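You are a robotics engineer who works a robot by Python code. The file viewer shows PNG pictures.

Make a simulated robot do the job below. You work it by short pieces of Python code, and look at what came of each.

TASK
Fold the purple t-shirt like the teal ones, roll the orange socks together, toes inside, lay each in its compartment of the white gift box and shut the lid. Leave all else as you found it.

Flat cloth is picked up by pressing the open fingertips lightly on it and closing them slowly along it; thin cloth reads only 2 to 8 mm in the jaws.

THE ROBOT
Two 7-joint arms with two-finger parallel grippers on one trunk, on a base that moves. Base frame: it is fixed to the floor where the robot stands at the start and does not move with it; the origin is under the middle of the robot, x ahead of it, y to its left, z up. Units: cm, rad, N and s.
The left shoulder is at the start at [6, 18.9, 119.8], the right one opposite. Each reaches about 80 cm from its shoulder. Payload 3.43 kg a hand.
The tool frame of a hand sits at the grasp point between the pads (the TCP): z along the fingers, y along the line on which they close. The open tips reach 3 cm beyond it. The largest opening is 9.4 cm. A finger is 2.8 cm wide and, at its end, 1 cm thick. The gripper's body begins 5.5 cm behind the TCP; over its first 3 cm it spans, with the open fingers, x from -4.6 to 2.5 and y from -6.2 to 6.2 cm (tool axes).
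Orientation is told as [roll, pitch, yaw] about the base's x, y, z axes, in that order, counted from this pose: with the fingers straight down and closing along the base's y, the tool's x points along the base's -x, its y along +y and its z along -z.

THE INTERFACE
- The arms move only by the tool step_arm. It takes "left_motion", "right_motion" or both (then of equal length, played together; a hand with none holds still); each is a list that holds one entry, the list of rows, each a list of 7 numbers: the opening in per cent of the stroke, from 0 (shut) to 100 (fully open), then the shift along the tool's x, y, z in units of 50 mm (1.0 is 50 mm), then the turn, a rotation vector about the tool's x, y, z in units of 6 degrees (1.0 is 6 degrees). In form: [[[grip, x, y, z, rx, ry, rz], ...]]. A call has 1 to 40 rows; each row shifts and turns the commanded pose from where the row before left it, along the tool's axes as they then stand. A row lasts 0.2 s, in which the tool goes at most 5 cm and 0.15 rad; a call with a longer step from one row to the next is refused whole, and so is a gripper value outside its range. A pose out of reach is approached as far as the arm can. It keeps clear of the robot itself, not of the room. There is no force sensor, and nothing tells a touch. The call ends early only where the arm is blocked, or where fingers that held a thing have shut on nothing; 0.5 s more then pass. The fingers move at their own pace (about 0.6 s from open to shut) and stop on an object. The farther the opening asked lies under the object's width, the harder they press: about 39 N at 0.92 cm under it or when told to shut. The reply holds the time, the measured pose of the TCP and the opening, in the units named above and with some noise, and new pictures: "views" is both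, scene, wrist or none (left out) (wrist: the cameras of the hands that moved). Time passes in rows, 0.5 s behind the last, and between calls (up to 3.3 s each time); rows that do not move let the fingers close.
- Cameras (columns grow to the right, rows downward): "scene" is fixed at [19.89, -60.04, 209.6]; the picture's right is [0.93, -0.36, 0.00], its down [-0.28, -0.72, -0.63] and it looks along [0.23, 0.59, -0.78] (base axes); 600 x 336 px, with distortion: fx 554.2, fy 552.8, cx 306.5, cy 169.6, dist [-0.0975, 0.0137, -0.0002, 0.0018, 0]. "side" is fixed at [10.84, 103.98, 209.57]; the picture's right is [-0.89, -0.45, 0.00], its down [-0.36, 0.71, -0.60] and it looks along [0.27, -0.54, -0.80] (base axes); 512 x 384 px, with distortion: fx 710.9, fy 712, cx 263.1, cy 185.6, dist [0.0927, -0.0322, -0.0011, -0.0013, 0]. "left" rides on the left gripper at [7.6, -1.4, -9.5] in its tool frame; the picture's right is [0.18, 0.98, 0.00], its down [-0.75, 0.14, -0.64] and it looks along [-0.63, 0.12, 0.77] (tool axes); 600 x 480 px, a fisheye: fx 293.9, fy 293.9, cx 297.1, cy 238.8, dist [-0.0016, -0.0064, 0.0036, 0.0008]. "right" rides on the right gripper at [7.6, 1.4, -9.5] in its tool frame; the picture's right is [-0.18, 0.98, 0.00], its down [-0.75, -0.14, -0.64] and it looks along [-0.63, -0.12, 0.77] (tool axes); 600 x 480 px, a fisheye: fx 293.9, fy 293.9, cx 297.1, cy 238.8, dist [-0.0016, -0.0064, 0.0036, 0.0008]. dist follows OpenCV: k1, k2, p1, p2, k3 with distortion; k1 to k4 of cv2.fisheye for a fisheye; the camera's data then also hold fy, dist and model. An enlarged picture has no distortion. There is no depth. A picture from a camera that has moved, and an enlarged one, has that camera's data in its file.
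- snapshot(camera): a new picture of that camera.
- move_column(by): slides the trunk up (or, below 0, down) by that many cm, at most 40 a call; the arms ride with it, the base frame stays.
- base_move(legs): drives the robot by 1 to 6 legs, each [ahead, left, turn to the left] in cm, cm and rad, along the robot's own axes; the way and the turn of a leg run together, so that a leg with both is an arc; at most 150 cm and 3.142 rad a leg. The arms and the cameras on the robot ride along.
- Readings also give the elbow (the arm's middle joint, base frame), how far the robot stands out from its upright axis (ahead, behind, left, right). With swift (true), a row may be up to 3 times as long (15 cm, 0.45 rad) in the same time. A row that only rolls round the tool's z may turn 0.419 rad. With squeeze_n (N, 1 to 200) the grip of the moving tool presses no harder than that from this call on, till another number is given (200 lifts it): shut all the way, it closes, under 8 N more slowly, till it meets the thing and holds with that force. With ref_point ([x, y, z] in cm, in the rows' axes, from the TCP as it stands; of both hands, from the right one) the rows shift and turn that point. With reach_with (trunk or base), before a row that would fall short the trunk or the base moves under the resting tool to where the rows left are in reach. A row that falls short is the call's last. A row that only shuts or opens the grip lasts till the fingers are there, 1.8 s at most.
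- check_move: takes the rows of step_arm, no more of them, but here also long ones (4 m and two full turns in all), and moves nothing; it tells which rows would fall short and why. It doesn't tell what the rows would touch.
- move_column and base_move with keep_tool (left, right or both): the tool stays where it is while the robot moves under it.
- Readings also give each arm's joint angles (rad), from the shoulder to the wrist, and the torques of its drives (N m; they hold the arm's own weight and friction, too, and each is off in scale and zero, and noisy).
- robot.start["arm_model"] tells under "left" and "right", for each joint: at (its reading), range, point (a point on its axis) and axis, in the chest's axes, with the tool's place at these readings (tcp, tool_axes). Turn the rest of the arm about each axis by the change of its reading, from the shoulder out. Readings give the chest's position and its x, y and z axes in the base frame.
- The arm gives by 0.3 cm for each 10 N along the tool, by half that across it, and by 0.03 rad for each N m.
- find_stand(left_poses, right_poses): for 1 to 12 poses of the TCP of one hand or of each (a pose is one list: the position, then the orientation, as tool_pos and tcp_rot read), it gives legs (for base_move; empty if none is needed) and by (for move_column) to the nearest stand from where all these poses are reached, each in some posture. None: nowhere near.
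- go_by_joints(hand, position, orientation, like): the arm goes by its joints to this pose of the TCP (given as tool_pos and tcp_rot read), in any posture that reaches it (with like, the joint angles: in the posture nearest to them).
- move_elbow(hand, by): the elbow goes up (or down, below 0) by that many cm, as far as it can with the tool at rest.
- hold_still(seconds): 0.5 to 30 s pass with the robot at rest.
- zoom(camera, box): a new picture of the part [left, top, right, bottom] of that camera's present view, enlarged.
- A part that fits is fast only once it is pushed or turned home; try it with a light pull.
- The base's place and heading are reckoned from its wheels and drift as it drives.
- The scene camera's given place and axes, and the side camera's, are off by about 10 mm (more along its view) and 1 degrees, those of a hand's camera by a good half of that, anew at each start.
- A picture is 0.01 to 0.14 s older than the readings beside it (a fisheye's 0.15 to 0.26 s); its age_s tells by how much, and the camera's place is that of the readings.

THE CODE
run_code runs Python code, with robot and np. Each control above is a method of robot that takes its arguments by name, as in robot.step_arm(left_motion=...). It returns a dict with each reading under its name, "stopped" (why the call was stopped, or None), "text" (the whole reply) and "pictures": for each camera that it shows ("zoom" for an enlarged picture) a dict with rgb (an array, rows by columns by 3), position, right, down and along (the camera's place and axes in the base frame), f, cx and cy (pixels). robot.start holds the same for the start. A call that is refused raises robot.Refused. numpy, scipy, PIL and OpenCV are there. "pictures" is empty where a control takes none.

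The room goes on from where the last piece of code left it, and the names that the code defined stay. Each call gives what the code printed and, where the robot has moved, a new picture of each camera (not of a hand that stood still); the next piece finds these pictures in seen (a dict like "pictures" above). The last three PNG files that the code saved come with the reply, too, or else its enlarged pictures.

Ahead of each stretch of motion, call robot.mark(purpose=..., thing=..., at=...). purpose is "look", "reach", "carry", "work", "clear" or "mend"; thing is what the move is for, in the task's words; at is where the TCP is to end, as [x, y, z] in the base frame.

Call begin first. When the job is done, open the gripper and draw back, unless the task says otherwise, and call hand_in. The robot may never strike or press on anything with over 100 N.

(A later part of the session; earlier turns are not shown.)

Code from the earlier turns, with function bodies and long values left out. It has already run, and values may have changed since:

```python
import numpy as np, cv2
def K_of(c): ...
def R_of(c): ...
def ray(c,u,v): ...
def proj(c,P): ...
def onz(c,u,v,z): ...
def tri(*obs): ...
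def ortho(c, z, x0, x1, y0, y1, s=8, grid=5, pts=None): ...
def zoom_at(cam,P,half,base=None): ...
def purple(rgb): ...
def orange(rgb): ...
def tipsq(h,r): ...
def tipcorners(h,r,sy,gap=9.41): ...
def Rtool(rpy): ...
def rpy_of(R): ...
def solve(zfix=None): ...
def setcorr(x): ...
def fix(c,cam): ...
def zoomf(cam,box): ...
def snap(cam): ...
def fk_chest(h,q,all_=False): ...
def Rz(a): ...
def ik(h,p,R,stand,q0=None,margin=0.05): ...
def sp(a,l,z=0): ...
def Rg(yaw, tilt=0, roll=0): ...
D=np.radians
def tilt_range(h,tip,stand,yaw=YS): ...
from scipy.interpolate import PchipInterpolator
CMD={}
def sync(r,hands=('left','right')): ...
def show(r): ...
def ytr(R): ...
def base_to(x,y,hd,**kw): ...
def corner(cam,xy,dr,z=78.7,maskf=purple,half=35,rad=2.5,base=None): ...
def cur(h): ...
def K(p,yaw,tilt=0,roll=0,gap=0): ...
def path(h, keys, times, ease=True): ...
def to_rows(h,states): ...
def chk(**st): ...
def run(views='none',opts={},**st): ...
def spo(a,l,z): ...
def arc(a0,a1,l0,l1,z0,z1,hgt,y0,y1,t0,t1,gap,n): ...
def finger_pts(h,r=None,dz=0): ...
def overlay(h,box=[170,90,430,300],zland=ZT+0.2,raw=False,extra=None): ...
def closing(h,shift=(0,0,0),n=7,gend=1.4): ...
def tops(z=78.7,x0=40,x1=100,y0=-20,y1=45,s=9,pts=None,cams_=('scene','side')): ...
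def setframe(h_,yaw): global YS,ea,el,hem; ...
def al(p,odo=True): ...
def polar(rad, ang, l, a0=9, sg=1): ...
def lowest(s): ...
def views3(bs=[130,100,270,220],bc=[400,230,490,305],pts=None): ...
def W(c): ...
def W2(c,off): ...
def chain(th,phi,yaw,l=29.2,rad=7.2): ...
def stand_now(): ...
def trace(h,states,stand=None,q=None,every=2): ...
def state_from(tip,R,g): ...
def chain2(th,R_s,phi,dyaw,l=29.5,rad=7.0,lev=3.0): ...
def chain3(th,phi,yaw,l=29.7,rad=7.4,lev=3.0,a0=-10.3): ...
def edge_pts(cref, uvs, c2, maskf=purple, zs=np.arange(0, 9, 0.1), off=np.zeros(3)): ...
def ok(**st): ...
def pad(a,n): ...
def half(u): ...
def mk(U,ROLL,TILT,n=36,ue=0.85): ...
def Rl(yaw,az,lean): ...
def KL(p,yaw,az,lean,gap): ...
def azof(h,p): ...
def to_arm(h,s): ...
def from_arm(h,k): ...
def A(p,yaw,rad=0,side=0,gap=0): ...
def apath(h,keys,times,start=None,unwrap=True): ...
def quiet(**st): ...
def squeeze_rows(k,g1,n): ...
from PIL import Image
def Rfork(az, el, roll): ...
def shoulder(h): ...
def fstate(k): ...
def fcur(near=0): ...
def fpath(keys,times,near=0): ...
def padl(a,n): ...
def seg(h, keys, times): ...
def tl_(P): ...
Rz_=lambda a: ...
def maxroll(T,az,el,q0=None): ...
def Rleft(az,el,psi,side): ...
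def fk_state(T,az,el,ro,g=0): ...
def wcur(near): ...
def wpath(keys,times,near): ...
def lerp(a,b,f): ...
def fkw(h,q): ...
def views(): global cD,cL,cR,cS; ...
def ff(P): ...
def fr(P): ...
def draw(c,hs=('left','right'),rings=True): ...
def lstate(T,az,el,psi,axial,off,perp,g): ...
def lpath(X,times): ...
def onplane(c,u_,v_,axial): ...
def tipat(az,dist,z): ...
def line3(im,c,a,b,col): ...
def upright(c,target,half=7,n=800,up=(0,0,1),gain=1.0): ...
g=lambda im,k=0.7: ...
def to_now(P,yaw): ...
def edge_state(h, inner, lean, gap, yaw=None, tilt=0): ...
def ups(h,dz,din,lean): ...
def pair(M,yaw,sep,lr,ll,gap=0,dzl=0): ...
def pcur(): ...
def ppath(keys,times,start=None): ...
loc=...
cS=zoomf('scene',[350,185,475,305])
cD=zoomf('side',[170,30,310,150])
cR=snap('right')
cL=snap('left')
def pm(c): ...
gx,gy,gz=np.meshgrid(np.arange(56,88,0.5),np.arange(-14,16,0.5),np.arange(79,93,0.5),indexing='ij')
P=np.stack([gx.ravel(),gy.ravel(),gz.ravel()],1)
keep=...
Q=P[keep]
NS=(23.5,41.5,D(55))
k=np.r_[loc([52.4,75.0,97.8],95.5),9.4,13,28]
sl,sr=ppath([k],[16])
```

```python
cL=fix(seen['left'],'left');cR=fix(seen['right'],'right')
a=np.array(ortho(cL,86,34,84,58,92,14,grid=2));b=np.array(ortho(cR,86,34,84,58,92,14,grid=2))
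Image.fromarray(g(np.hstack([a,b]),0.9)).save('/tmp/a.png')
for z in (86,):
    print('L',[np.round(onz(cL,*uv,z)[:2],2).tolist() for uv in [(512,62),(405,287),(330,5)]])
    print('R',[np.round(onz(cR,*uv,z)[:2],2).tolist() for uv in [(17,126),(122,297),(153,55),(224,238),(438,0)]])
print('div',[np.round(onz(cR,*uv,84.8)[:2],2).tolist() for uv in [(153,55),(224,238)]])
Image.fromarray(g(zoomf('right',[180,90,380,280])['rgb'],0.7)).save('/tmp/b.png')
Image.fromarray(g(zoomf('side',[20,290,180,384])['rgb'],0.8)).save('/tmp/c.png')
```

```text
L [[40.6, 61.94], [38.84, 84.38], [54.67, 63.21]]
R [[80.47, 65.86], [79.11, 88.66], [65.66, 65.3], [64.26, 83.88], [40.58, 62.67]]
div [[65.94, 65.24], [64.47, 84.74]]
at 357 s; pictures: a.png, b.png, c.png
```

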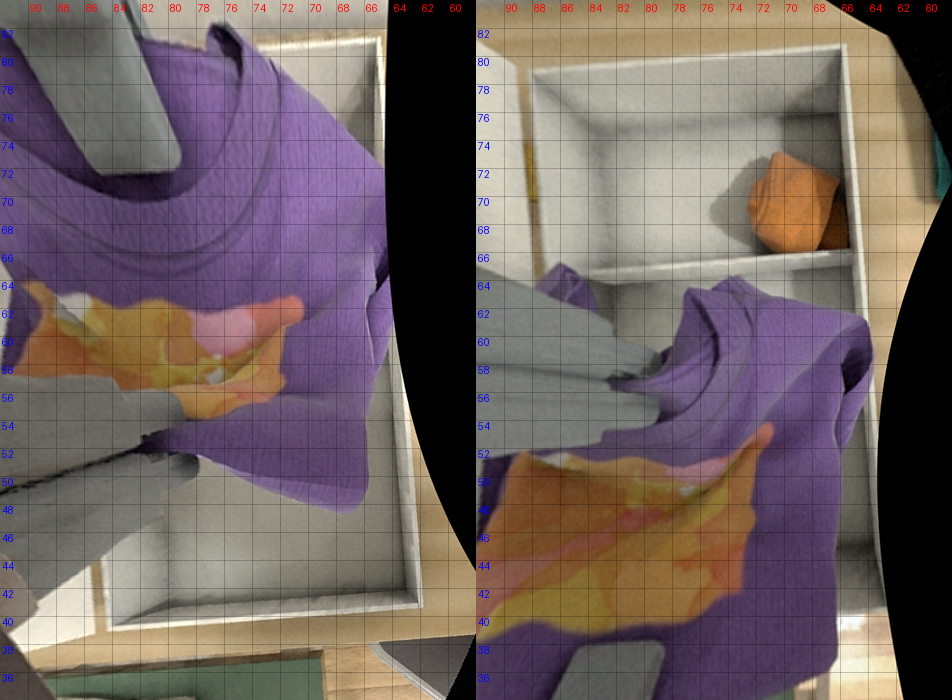

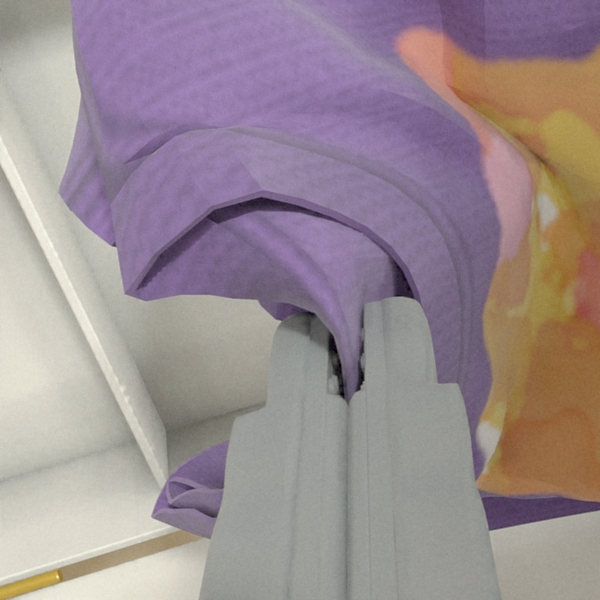

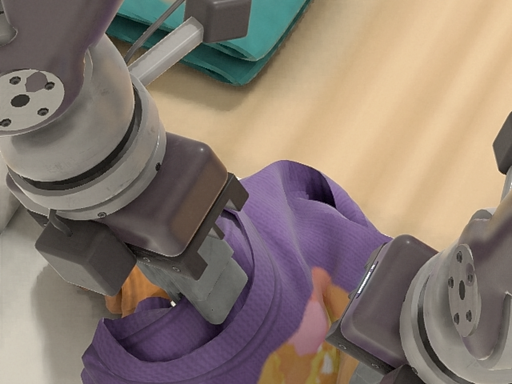

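```python
MB=np.array([52.55,74.5]);YBX=95.0
sl,sr=ppath([np.r_[MB+[0,0.1],93,YBX,9.5,14,26],np.r_[MB+[0,0.0],86.5,YBX,10.2,14,21],np.r_[MB,82.3,YBX,11.9,13,16],np.r_[MB,79.85,YBX,12.9,12,13]],[5,11,17,23])
if ok(left=sl,right=sr): r=run(left=sl,right=sr)
cL=snap('left');cR=snap('right')
Image.fromarray(g(zoomf('side',[20,290,180,384])['rgb'],0.8)).save('/tmp/c.png')
```

```text
every row is in reach
t 362.2 stopped None base [23.49, 40.22, 0.932]
  left tip [46.15 74.02 79.97] ytr [ 94.94   0.23 -13.01] gap 0.61 err [0.03 0.07 0.12] q [-0.41  0.63  1.03  1.29  1.75  0.09 -0.61] tq [ -0.98 -10.43  -6.54  -3.39  -0.13   0.19   0.14]
  right tip [58.94 75.08 79.91] ytr [94.82  0.11 11.97] gap 0.45 err [-0.04  0.01  0.06] q [-0.15  1.04  0.6   0.94  0.28  0.68 -0.8 ] tq [  0.12 -12.51 -11.24  -2.8    0.28   0.49  -0.04]
at 362 s; pictures: scene, right, left, side, c.png
```

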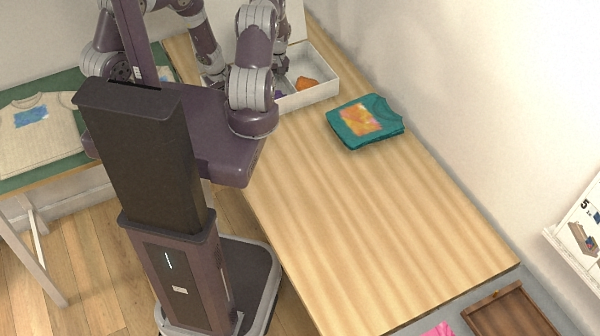

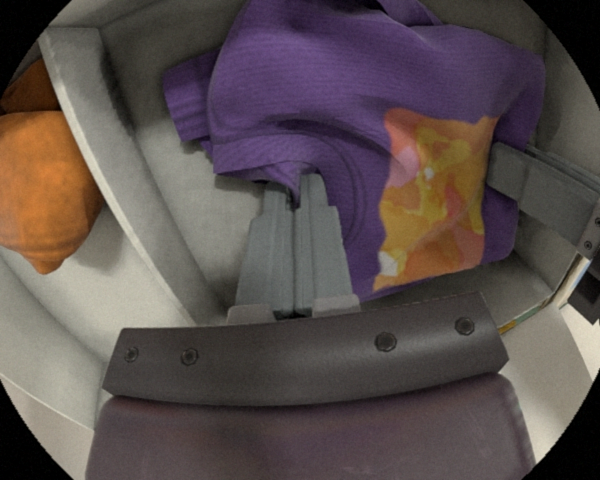

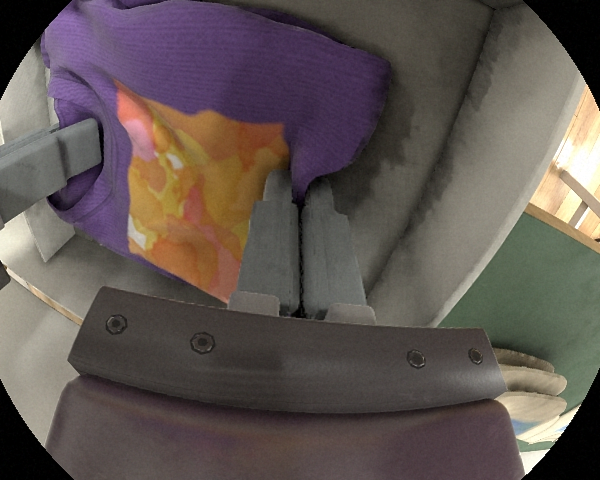

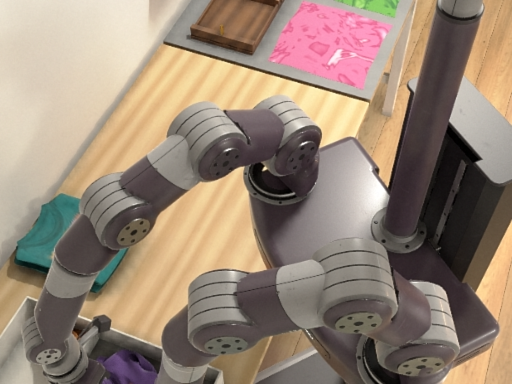

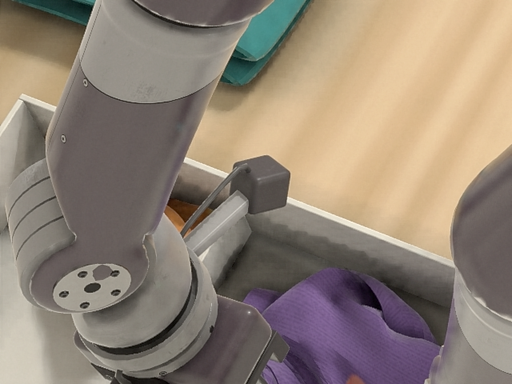

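```python
def inner_of(h):
    s=cur(h);sg=1 if h=='right' else -1;R=Rg(*s[3:6]);return s[:3]+sg*R[:,1]*1.0/2
jL,jR=inner_of('left'),inner_of('right');print(jL,jR)
sl=[];sr=[]
for gg,ln in zip([1.5,2.0,2.5,3.0,3.4,3.8,4.1,4.2],[11.5,10,8.5,7.3,6,4.5,3,2]):
    sr.append(edge_state('right',jR+[0,0,-0.05],ln,gg,YBX));sl.append(edge_state('left',jL+[0,0,0.03],ln,gg,YBX))
for dz in (0.4,1.3,2.8,4.8,7.0,9.2,11.0,12.2,12.7):
    for s_ in (sl,sr):
        k=s_[7].copy();k[2]+=dz;s_.append(k)
sl=np.array(sl);sr=np.array(sr)
robot.mark(purpose='clear',thing='folded purple t-shirt',at=[float(v) for v in sr[-1][:3]+[0,0,3]])
if ok(left=sl,right=sr): r=run(left=sl,right=sr)
cL=zoomf('left',[80,0,480,300]);cR=zoomf('right',[120,0,520,300])
a=np.array(ortho(cL,80.5,36,70,60,90,20,grid=2));b=np.array(ortho(cR,80.5,36,70,60,90,20,grid=2))
Image.fromarray(g(np.hstack([a,b]),0.8)).save('/tmp/a.png')
```

```text
[46.61 73.98 79.96] [58.49 75.02 79.95]
every row is in reach
t 366.0 stopped None base [23.49, 40.22, 0.932]
  left tip [44.3  73.78 92.57] ytr [95.   -0.   -2.81] gap 4.1 err [-0.26 -0.02 -0.05] q [-0.44  0.9  -0.25  2.22  0.09  0.23  1.08] tq [ -0.75 -11.96  -6.69  -4.2   -0.11   0.03   0.09]
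  right tip [60.56 75.26 92.54] ytr [94.94 -0.11  2.01] gap 4.14 err [-0.02  0.07  0.01] q [-0.2   0.62  0.67  1.17  0.04  0.7  -0.55] tq [  0.46 -11.55 -13.01  -3.48   0.31   0.26  -0.03]
at 366 s; pictures: scene, right, left, side, a.png
```

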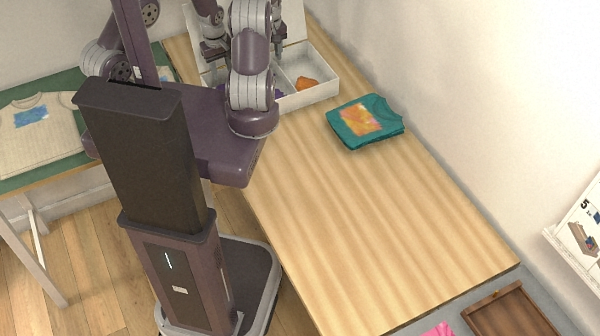

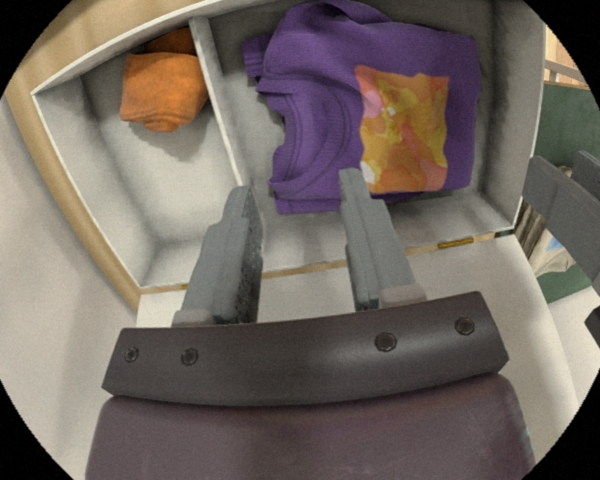

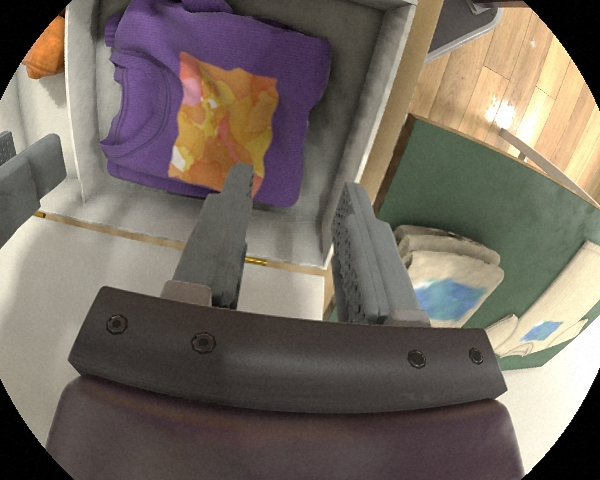

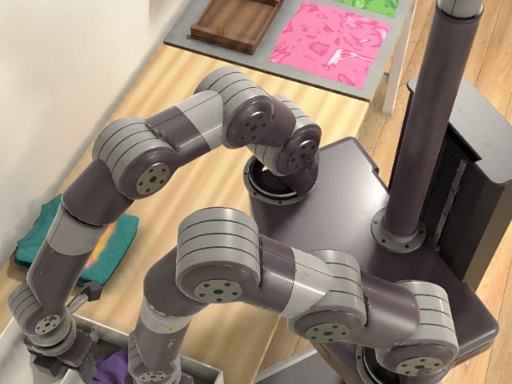

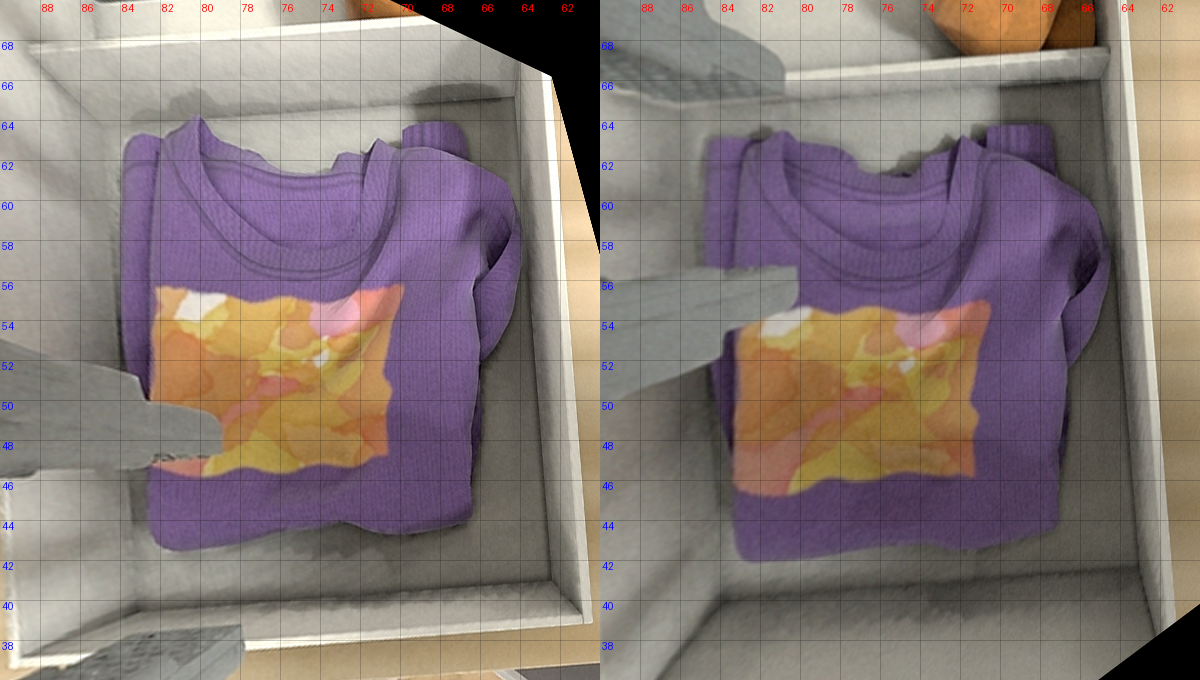

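```python
ims=[];
for h,box in (('left',[90,0,350,215]),('right',[230,0,500,220])):
    c=zoomf(h,box);ims.append(g(c['rgb'],0.65))
    if h=='left': cL=c
    else: cR=c
Image.fromarray(np.hstack(ims)).save('/tmp/a.png')
# plane sweep between the two wrist cameras for a coarse height map
def og(c,z): return cv2.cvtColor(np.array(ortho(c,z,40,66,62,87,16,grid=0)),cv2.COLOR_RGB2GRAY).astype(np.float32)
zs=np.arange(78.6,86,0.25);sc=[]
for z in zs:
    a,b=og(cL,z),og(cR,z)
    a=cv2.GaussianBlur(a,(0,0),1.2)-cv2.GaussianBlur(a,(0,0),8);b=cv2.GaussianBlur(b,(0,0),1.2)-cv2.GaussianBlur(b,(0,0),8)
    b=np.roll(b,-8,1)
    G=lambda x:cv2.GaussianBlur(x,(0,0),12)
    sc.append(G(a*b)/np.sqrt(G(a*a)*G(b*b)+1e-3))
sc=np.array(sc);zb=zs[sc.argmax(0)];cf=sc.max(0)
np.set_printoptions(linewidth=200)
for i in range(16,zb.shape[0],32): print(66-i/16,' '.join('%5.1f'%zb[i,j] if cf[i,j]>0.45 else '    .' for j in range(16,zb.shape[1],32)))
Image.fromarray(g(zoomf('right',[105,15,225,145])['rgb'],0.8)).save('/tmp/b.png')
Image.fromarray(g(zoomf('scene',[280,62,335,100])['rgb'],0.8)).save('/tmp/c.png')
```

```text
65.0     .     .     .     .  79.1  79.1  78.8  78.8  84.1  83.8  83.3     .
63.0     .     .     .     .  80.8     .  78.8     .     .  83.6     .  78.6
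61.0     .     .     .     .     .     .  84.8     .     .     .     .  81.8
59.0  83.1  80.8     .  79.6     .  85.8     .     .     .     .     .  85.1
57.0     .     .  78.6     .     .     .     .  78.6     .     .  83.8     .
55.0     .     .     .  81.8  82.1     .  81.3     .     .     .     .     .
53.0     .  81.1     .     .     .     .     .     .     .     .     .     .
51.0     .     .     .     .     .     .     .     .     .     .     .     .
49.0     .     .     .     .     .     .     .     .     .     .     .     .
47.0     .     .     .     .  81.3  80.8  81.1  81.3     .     .     .     .
45.0     .     .     .     .  81.1  80.6  81.1  81.3     .  84.1     .     .
43.0     .     .     .  81.1  81.1  85.8  85.8  84.6  85.3  85.1  84.6  84.3
41.0     .     .  80.3  80.1  80.1  79.8  79.6  85.8  85.6  85.1  84.8  84.3
at 366 s; pictures: a.png, b.png, c.png
```

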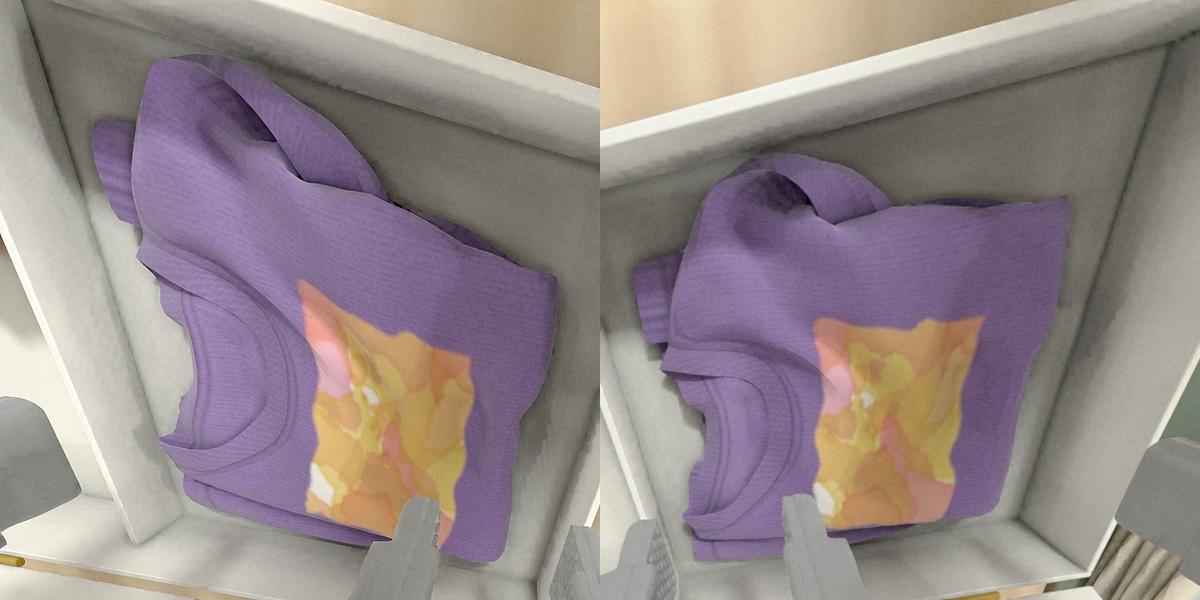

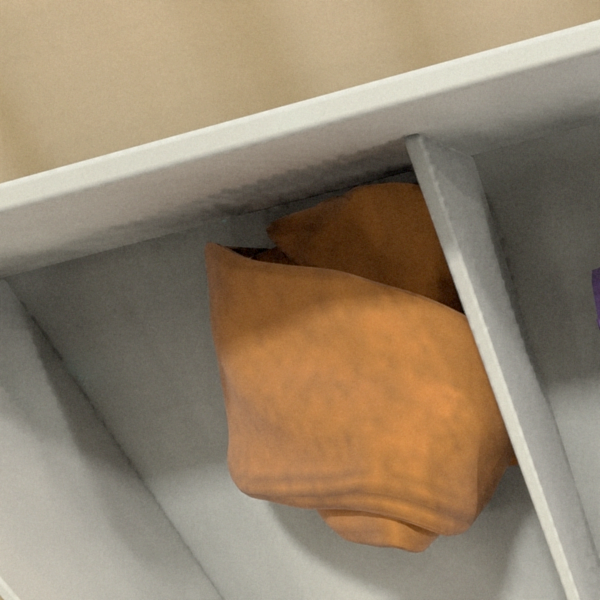

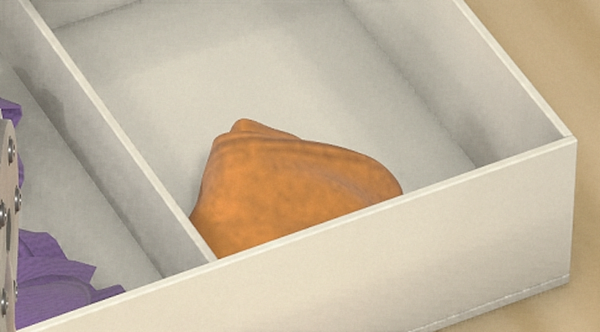

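```python
cR=zoomf('right',[60,0,260,200])
Image.fromarray(g(np.hstack([np.array(ortho(cR,z,63,79,62,78,36,grid=2)) for z in (83.0,86)]),0.8)).save('/tmp/a.png')
cS=snap('scene');cRf=snap('right');cLf=snap('left')
Image.fromarray(zoomf('scene',[170,0,350,110])['rgb']).resize((1200,672),Image.LANCZOS).save('/tmp/b.png')
print(cR['position'])
```

```text
[ 60.22  67.67 105.18]
at 366 s; pictures: a.png, b.png
```

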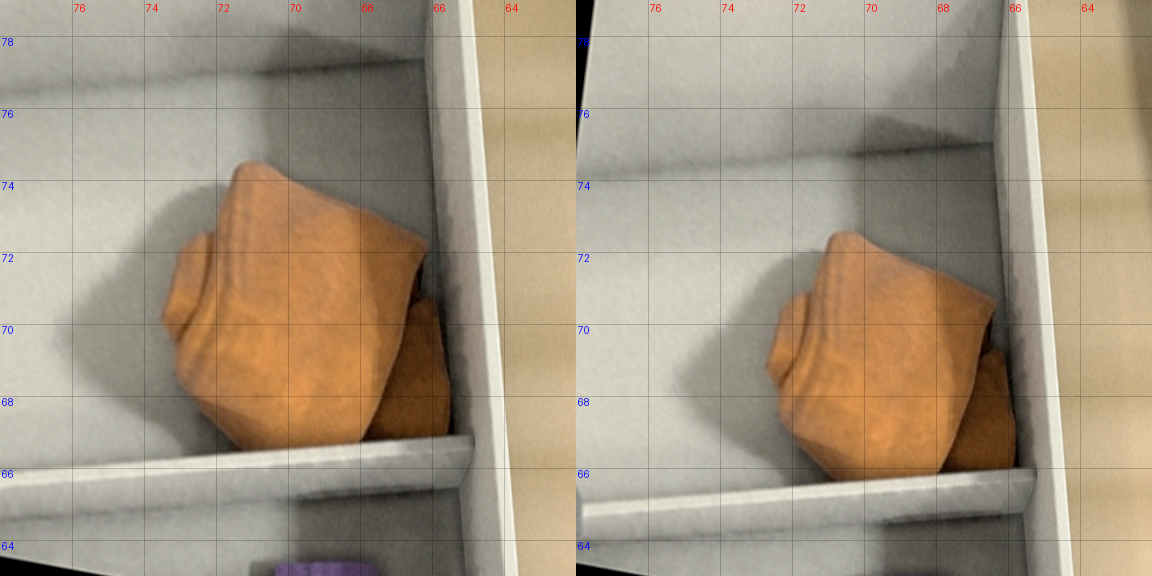

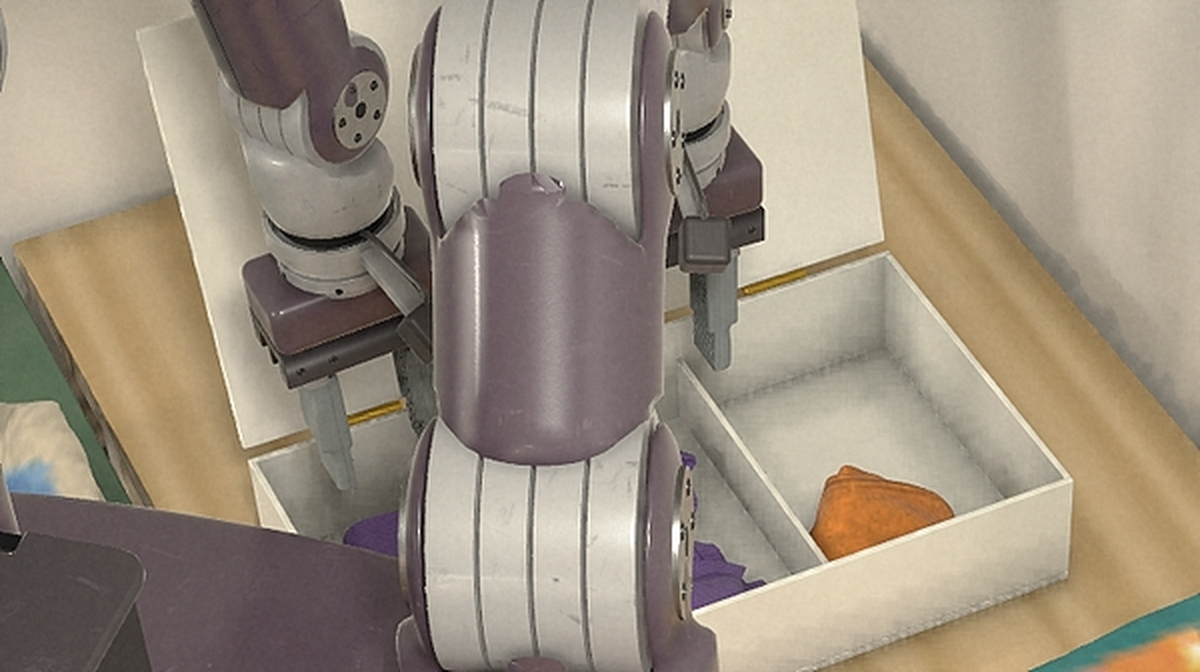

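```python
cS=zoomf('scene',[280,62,335,100]);OFF=np.array([-0.6,-1.5,0.]);cSo=W2(cS,-OFF)
uvr=proj(cR,[[70.2,73.5,83.0]])[0];print('apex',tri((cSo,243,120),(cR,*uvr)))
Y=D(95)
sr=path('right',[K([66.5,76.6,91.5],Y,0,0,1.5),K([68.9,77.0,86.5],Y,0,0,0.3),K([69.0,76.8,80.0],Y,0,0,0.3),K([69.15,75.0,79.9],Y,0,0,0.3),K([69.4,72.35,79.9],Y,0,0,0.3)],[5,9,15,19,27])
sl=path('left',[K([40,75.5,97],D(88),0,0,4.1),K([27,81,100],D(62),0,0,4.1)],[6,16]);sl=pad(sl,27)
trace('left',sl[:16],every=3);trace('right',sr,every=5)
print(quiet(left=sl,right=sr))
```

```text
apex (array([69.74, 73.11, 84.64]), [0.25704900441102235, 0.2570490044110183])
1 [-0.43  0.9  -0.25  2.2   0.06  0.26  1.1 ] 0.0
4 [-0.39  0.82 -0.26  2.26  0.02  0.32  1.03] 0.0
7 [-0.31  0.74 -0.27  2.34  0.    0.34  0.87] 0.0
10 [-0.16  0.66 -0.26  2.43  0.    0.32  0.56] 0.0
13 [ 0.    0.6  -0.26  2.49  0.    0.31  0.22] 0.0
16 [ 0.09  0.58 -0.26  2.51  0.    0.31  0.06] 0.0
1 [-0.2   0.64  0.66  1.15  0.04  0.71 -0.56] 0.0
6 [-0.11  0.83  0.56  0.97 -0.    0.78 -0.62] 0.0
11 [-0.08  1.06  0.52  0.82 -0.    0.74 -0.64] 0.0
16 [-0.08  1.17  0.5   0.76 -0.    0.7  -0.65] 0.0
21 [-0.05  1.09  0.58  0.85 -0.    0.63 -0.68] 0.0
26 [-0.02  1.04  0.62  0.9  -0.    0.58 -0.7 ] 0.0
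every row is in reach
at 366 s; pictures: scene, side, 686_zoom.png
```

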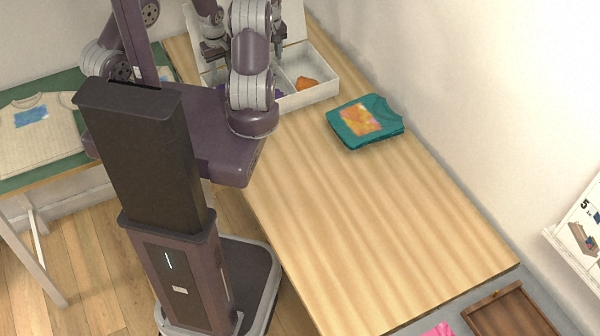

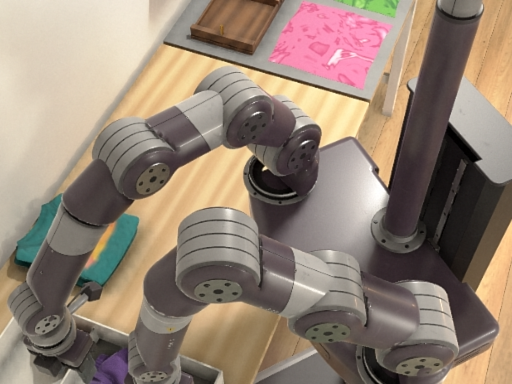

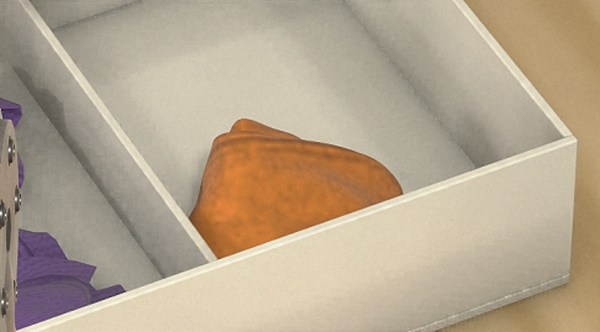

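```python
robot.mark(purpose='mend',thing='orange sock roll (cover the toes)',at=[69.4,72.35,82.9])
r=run(left=sl,right=sr)
im1=zoomf('right',[150,0,450,260])['rgb']
sr=path('right',[K([69.25,74.3,80.3],Y,0,0,0.3),K([69.0,76.2,86],Y,0,0,1.5),K([68.5,78.5,96],Y,0,0,4.5)],[4,9,15])
robot.mark(purpose='clear',thing='orange sock roll',at=[68.5,78.5,99])
if ok(right=sr): r=run(right=sr)
cR=zoomf('right',[170,0,430,200])
Image.fromarray(g(np.hstack([im1,cR['rgb']]),0.75)).save('/tmp/a.png')
Image.fromarray(g(np.array(ortho(cR,83,63,79,62,78,40,grid=2)),0.8)).save('/tmp/b.png')
```

```text
t 372.7 stopped None base [23.49, 40.22, 0.932]
  left tip [26.63 80.97 99.7 ] ytr [62.11  0.69 -0.92] gap 4.1 err [-0.43 -0.04 -0.3 ] q [ 0.1   0.55 -0.2   2.51  0.05  0.28 -0.01] tq [-0.53 -8.85 -5.49 -4.01 -0.1   0.02  0.09]
  right tip [69.41 72.38 79.95] ytr [95.    0.11 -0.11] gap 0.4 err [0.   0.02 0.05] q [-0.02  1.02  0.63  0.92 -0.    0.56 -0.7 ] tq [  0.4  -13.33 -11.9   -2.94   0.26   0.25   0.  ]
every row is in reach
t 376.4 stopped None base [23.49, 40.22, 0.932]
  left tip [26.62 80.98 99.7 ] ytr [62.11  0.69 -0.92] gap 4.1 err [-0.44 -0.03 -0.3 ] q [ 0.1   0.55 -0.2   2.51  0.05  0.28 -0.01] tq [-0.67 -9.23 -5.37 -3.64 -0.09  0.    0.09]
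  right tip [68.42 78.56 96.05] ytr [95.    0.06 -0.4 ] gap 4.61 err [-0.1   0.06  0.05] q [-0.11  0.8   0.47  0.96 -0.01  0.91 -0.62] tq [  0.57 -13.38 -13.87  -3.9    0.27   0.15  -0.02]
at 376 s; pictures: scene, right, left, side, a.png, b.png
```

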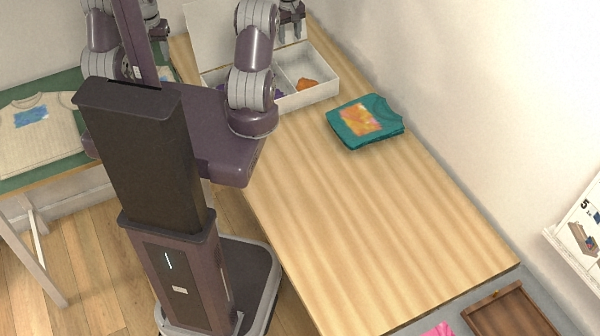

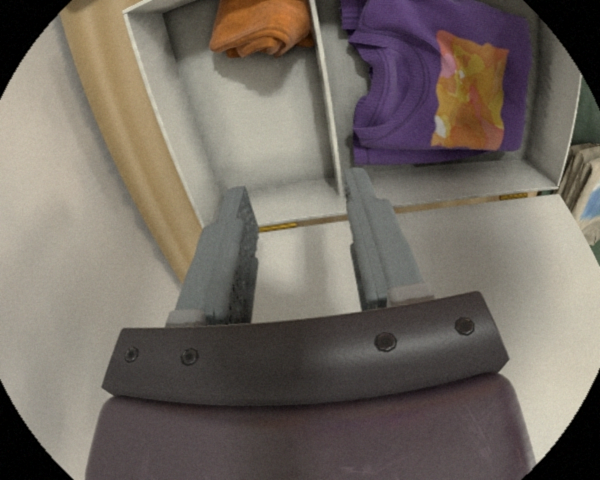

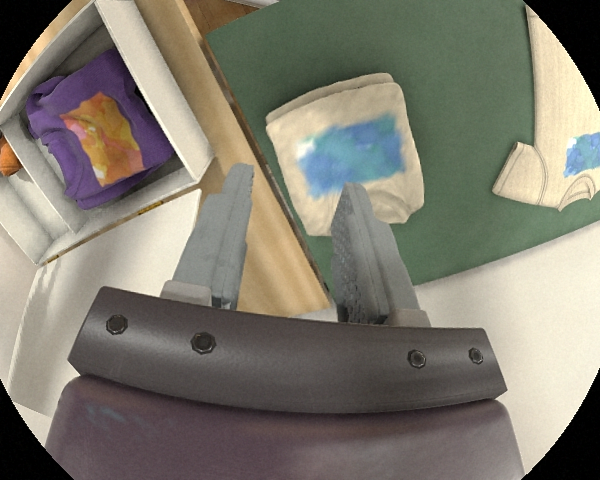

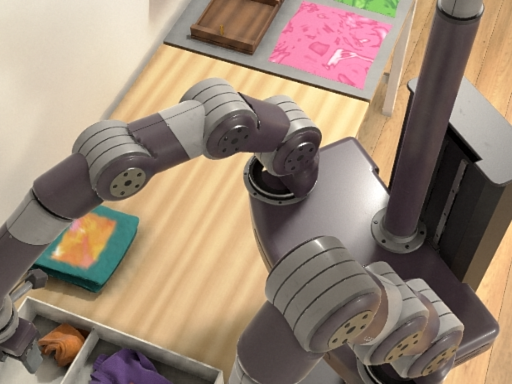

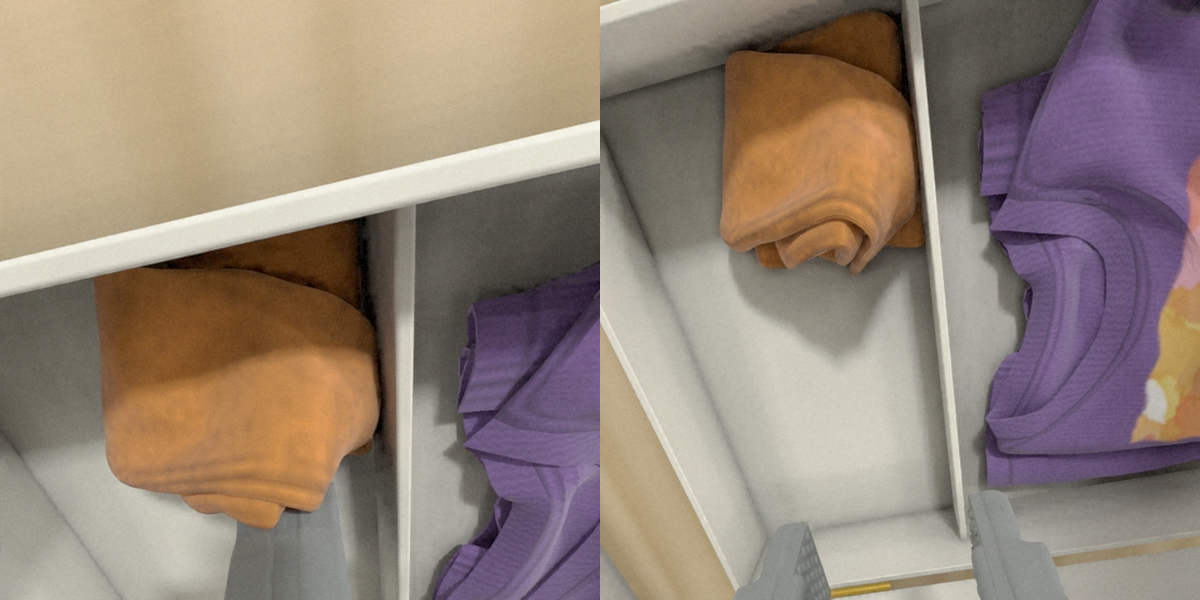

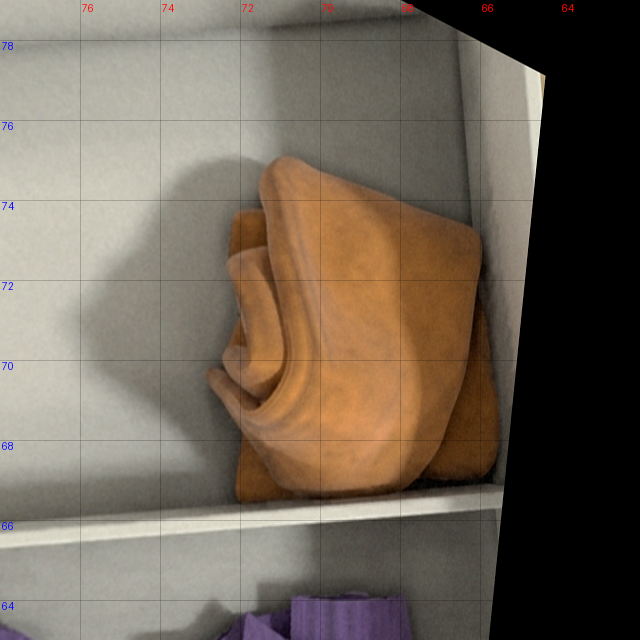

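```python
cS=zoomf('scene',[280,62,335,100]);cD=zoomf('side',[28,316,100,376])
Image.fromarray(g(np.hstack([cv2.resize(cS['rgb'],(694,384)),cD['rgb']]),0.8)).save('/tmp/a.png')
cL=snap('left');cS2=snap('scene');cR=snap('right')
Image.fromarray(zoomf('left',[0,150,240,430])['rgb']).save('/tmp/b.png')
cS3=zoomf('scene',[170,0,350,110]);Image.fromarray(cS3['rgb']).resize((1200,672),Image.LANCZOS).save('/tmp/c.png')
```

```text
at 376 s; pictures: a.png, b.png, c.png
```

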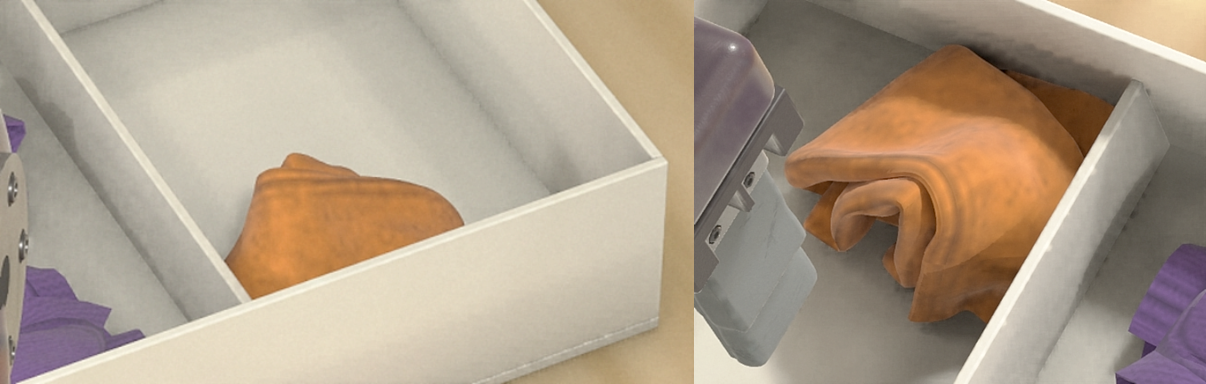

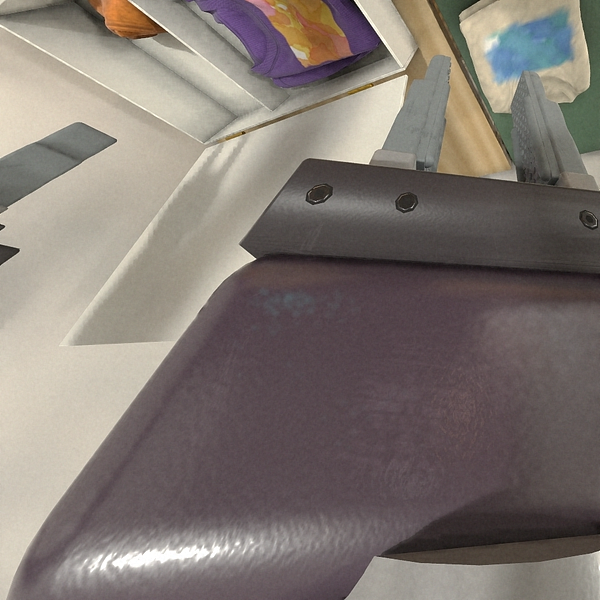

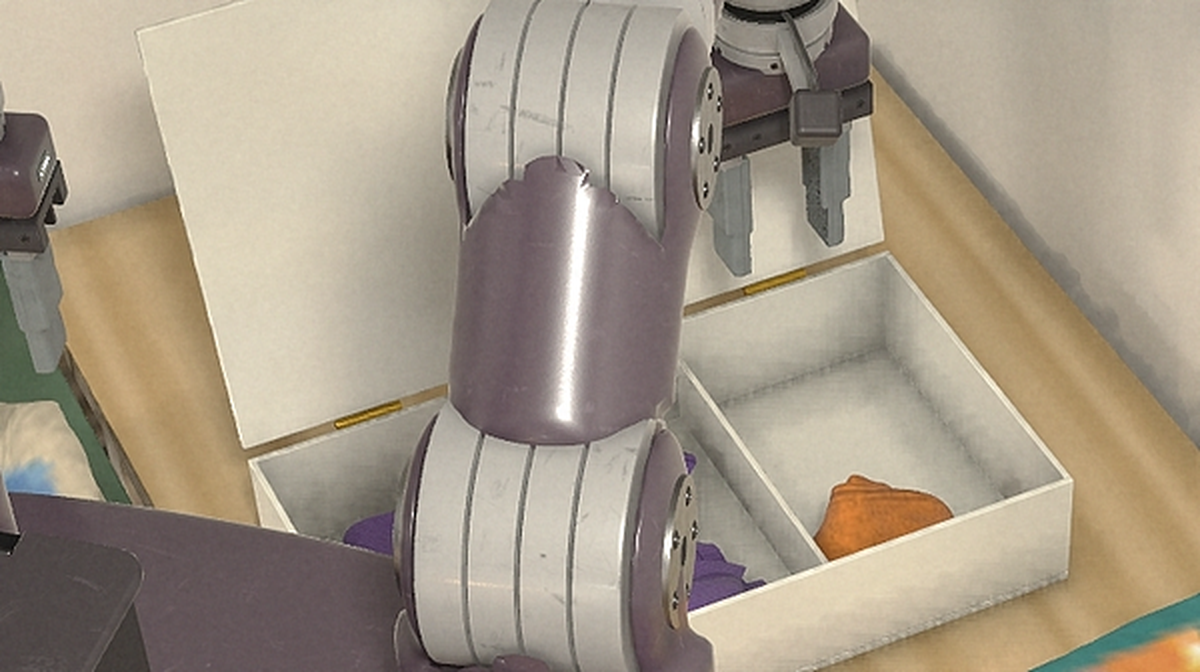

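```python
sr=path('right',[K([71.3,76.8,90],Y,0,0,8.2),K([72.2,75.4,83],Y,0,0,8.9),K([72.35,74.4,79.95],Y,0,0,8.9),K([72.65,71.2,79.85],Y,0,0,8.9)],[4,8,12,18])
robot.mark(purpose='mend',thing='orange sock roll (take it out to wind it tighter)',at=[72.65,71.2,82.85])
if ok(right=sr): r=run(right=sr)
Image.fromarray(g(zoomf('right',[120,20,480,330])['rgb'],0.75)).save('/tmp/a.png')
Image.fromarray(g(zoomf('scene',[280,55,345,100])['rgb'],0.8)).save('/tmp/b.png')
```

```text
every row is in reach
t 380.6 stopped None base [23.49, 40.22, 0.932]
  left tip [26.64 80.97 99.7 ] ytr [62.11  0.69 -0.92] gap 4.1 err [-0.42 -0.04 -0.3 ] q [ 0.1   0.53 -0.21  2.51  0.05  0.3   0.  ] tq [-0.64 -8.81 -5.42 -3.87 -0.09  0.01  0.09]
  right tip [72.62 71.27 79.87] ytr [95.    0.06 -0.  ] gap 8.8 err [-0.03  0.07  0.02] q [ 0.05  1.05  0.58  0.91  0.    0.61 -0.78] tq [  0.67 -13.7  -12.22  -2.92   0.2    0.3   -0.03]
at 381 s; pictures: scene, right, side, a.png, b.png
```

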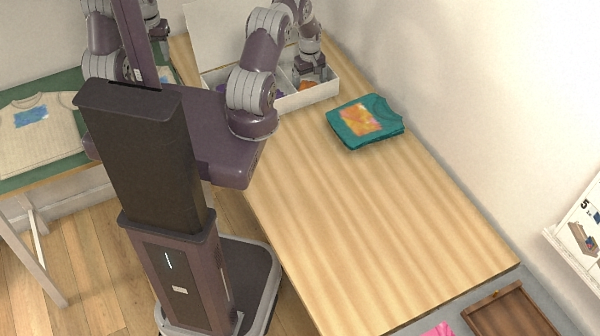

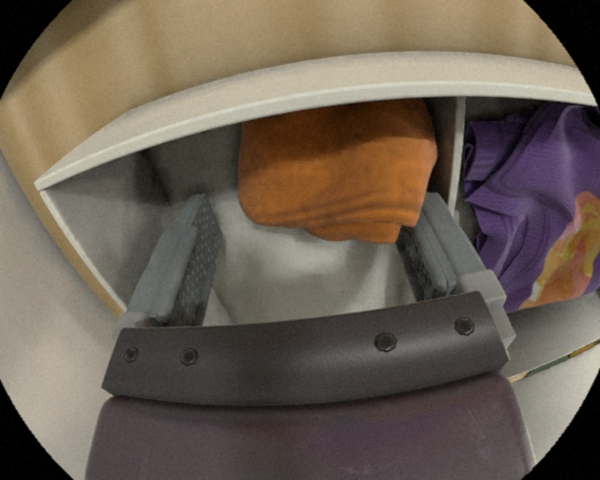

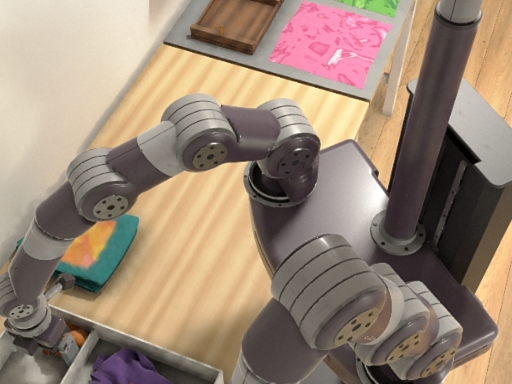

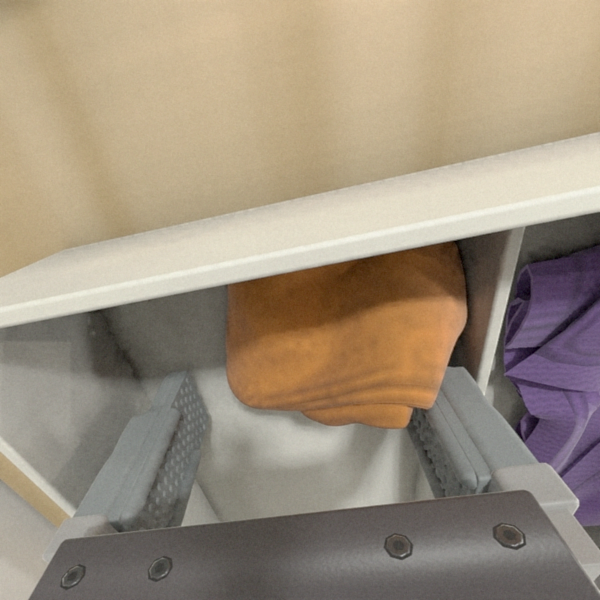

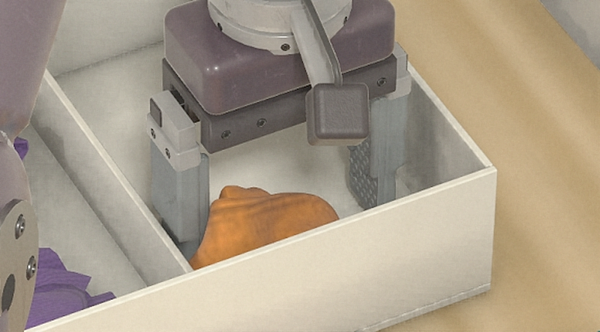

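```python
s=cur('right');sr=[]
for i,gg in enumerate(np.linspace(8.9,1.9,14)[1:]):
    f=min(1,(i+1)/5);k=s.copy();k[6]=gg;k[:2]+=np.array([0.05-0.5*(i+1)/13,-0.7*f]);sr.append(k)
k=sr[-1].copy();k[6]=0;sr+=[k,k]
r=run(right=np.array(sr))
Image.fromarray(g(zoomf('right',[120,20,480,330])['rgb'],0.75)).save('/tmp/a.png')
Image.fromarray(g(zoomf('scene',[280,55,345,100])['rgb'],0.8)).save('/tmp/b.png')
sd=stand_now();shL=shoulder('left');print(shL)
for ST in ([60,70,101],[60,66,100],[62,72,101]):
    az=np.arctan2(ST[1]-shL[1],ST[0]-shL[0]);axl=np.array([np.cos(az),np.sin(az),0])
    for back in (9,3):
        print(ST,np.degrees(az),ik('left',np.array(ST)-back*axl,Rfork(az,0,D(12)),sd,np.array([-0.6,0.8,1.2,1.0,0,-1.4,2.9]),0.03))
```

```text
t 390.6 stopped None base [23.49, 40.22, 0.932]
  left tip [26.63 80.96 99.7 ] ytr [62.11  0.69 -0.92] gap 4.1 err [-0.43 -0.05 -0.3 ] q [ 0.1   0.53 -0.21  2.51  0.05  0.3   0.  ] tq [-0.52 -8.65 -5.41 -3.89 -0.08  0.    0.09]
  right tip [72.14 70.5  79.88] ytr [94.77 -0.06  0.  ] gap 0.91 err [-0.06  0.    0.03] q [ 0.05  1.02  0.6   0.94 -0.    0.58 -0.77] tq [  0.67 -13.19 -11.3   -2.9    0.22   0.12  -0.04]
[11.97 56.65]
[60, 70, 101] 15.532986117674609 (array([-0.66,  0.38,  1.4 ,  1.5 ,  0.  , -1.71,  2.93]), 4.3559978172777296e-05)
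[60, 70, 101] 15.532986117674609 (array([-0.66,  0.45,  1.32,  1.33,  0.  , -1.53,  2.93]), 3.2755052291904626e-05)
[60, 66, 100] 11.015563989529522 (array([-0.74,  0.41,  1.43,  1.48,  0.  , -1.74,  2.93]), 4.268546983582163e-05)
[60, 66, 100] 11.015563989529522 (array([-0.74,  0.48,  1.34,  1.32,  0.  , -1.57,  2.93]), 3.1844147628583886e-05)
[62, 72, 101] 17.05653224553152 (array([-0.64,  0.4 ,  1.37,  1.43,  0.  , -1.63,  2.93]), 3.9223050906933746e-05)
[62, 72, 101] 17.05653224553152 (array([-0.64,  0.5 ,  1.28,  1.26,  0.  , -1.46,  2.93]), 2.7665423706087357e-05)
at 391 s; pictures: scene, right, side, a.png, b.png
```

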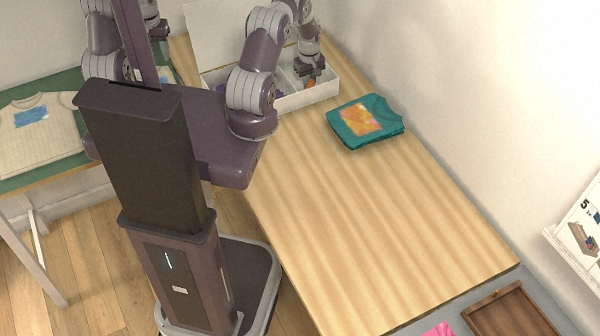

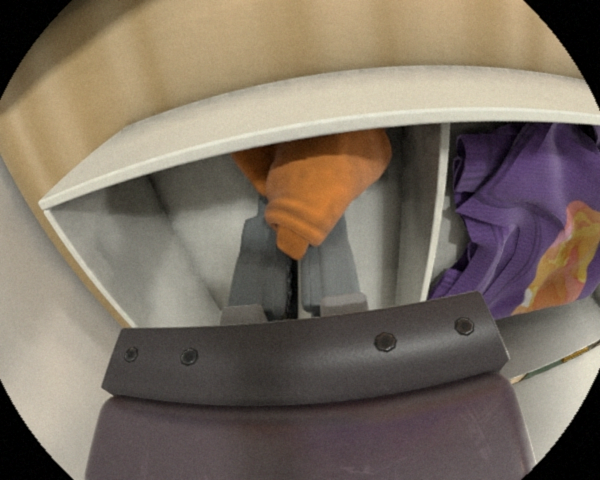

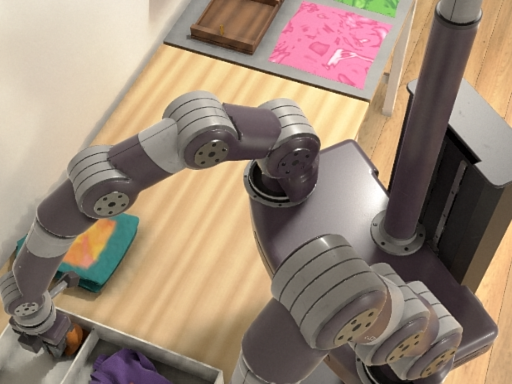

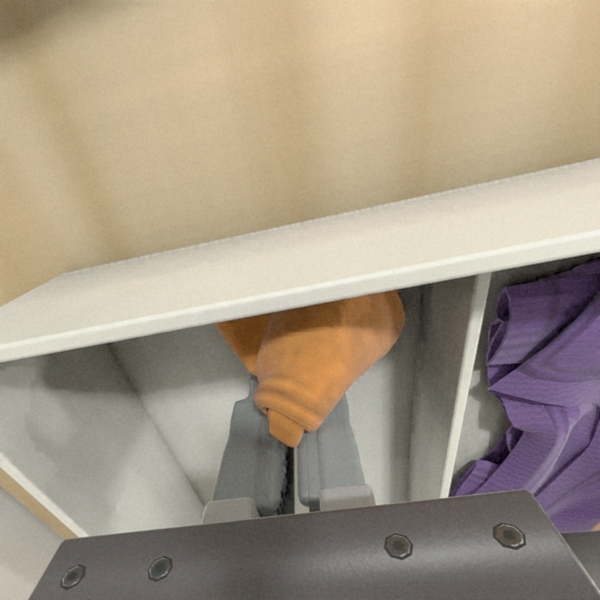

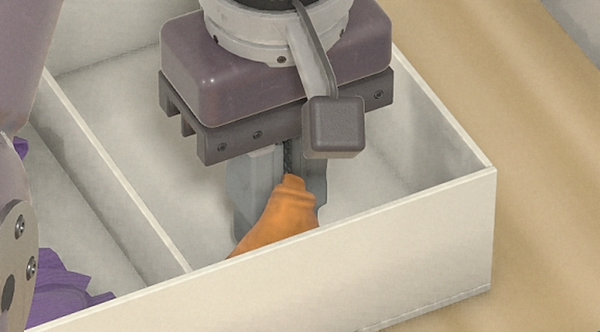

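```python
print(CMD)
cs=snap('side');cr=snap('right');cc=snap('scene')
Image.fromarray(g(cr['rgb'])).resize((1000,800)).save('a.png')
u=proj(W2(cs,-np.array(OFF) if len(OFF)==3 else -np.r_[OFF,0]),[72,70,82])[0];print(u,OFF)
z=zoomf('side',[u[0]-50,u[1]-40,u[0]+50,u[1]+35]);Image.fromarray(g(z['rgb'])).save('b.png')
Image.fromarray(g(cc['rgb'])).resize((1200,672)).save('c.png')
```

```text
{'left': [array([ 27.,  81., 103.]), array([[-0.47, -0.88,  0.  ],
       [-0.88,  0.47,  0.  ],
       [ 0.  ,  0.  , -1.  ]]), np.float64(4.1)], 'right': [array([72.2 , 70.5 , 82.85]), array([[ 0.09, -1.  ,  0.  ],
       [-1.  , -0.09,  0.  ],
       [ 0.  ,  0.  , -1.  ]]), np.float64(0.0)]}
[ 55.34 343.12] [-0.6 -1.5  0. ]
at 392 s; pictures: a.png, b.png, c.png
```

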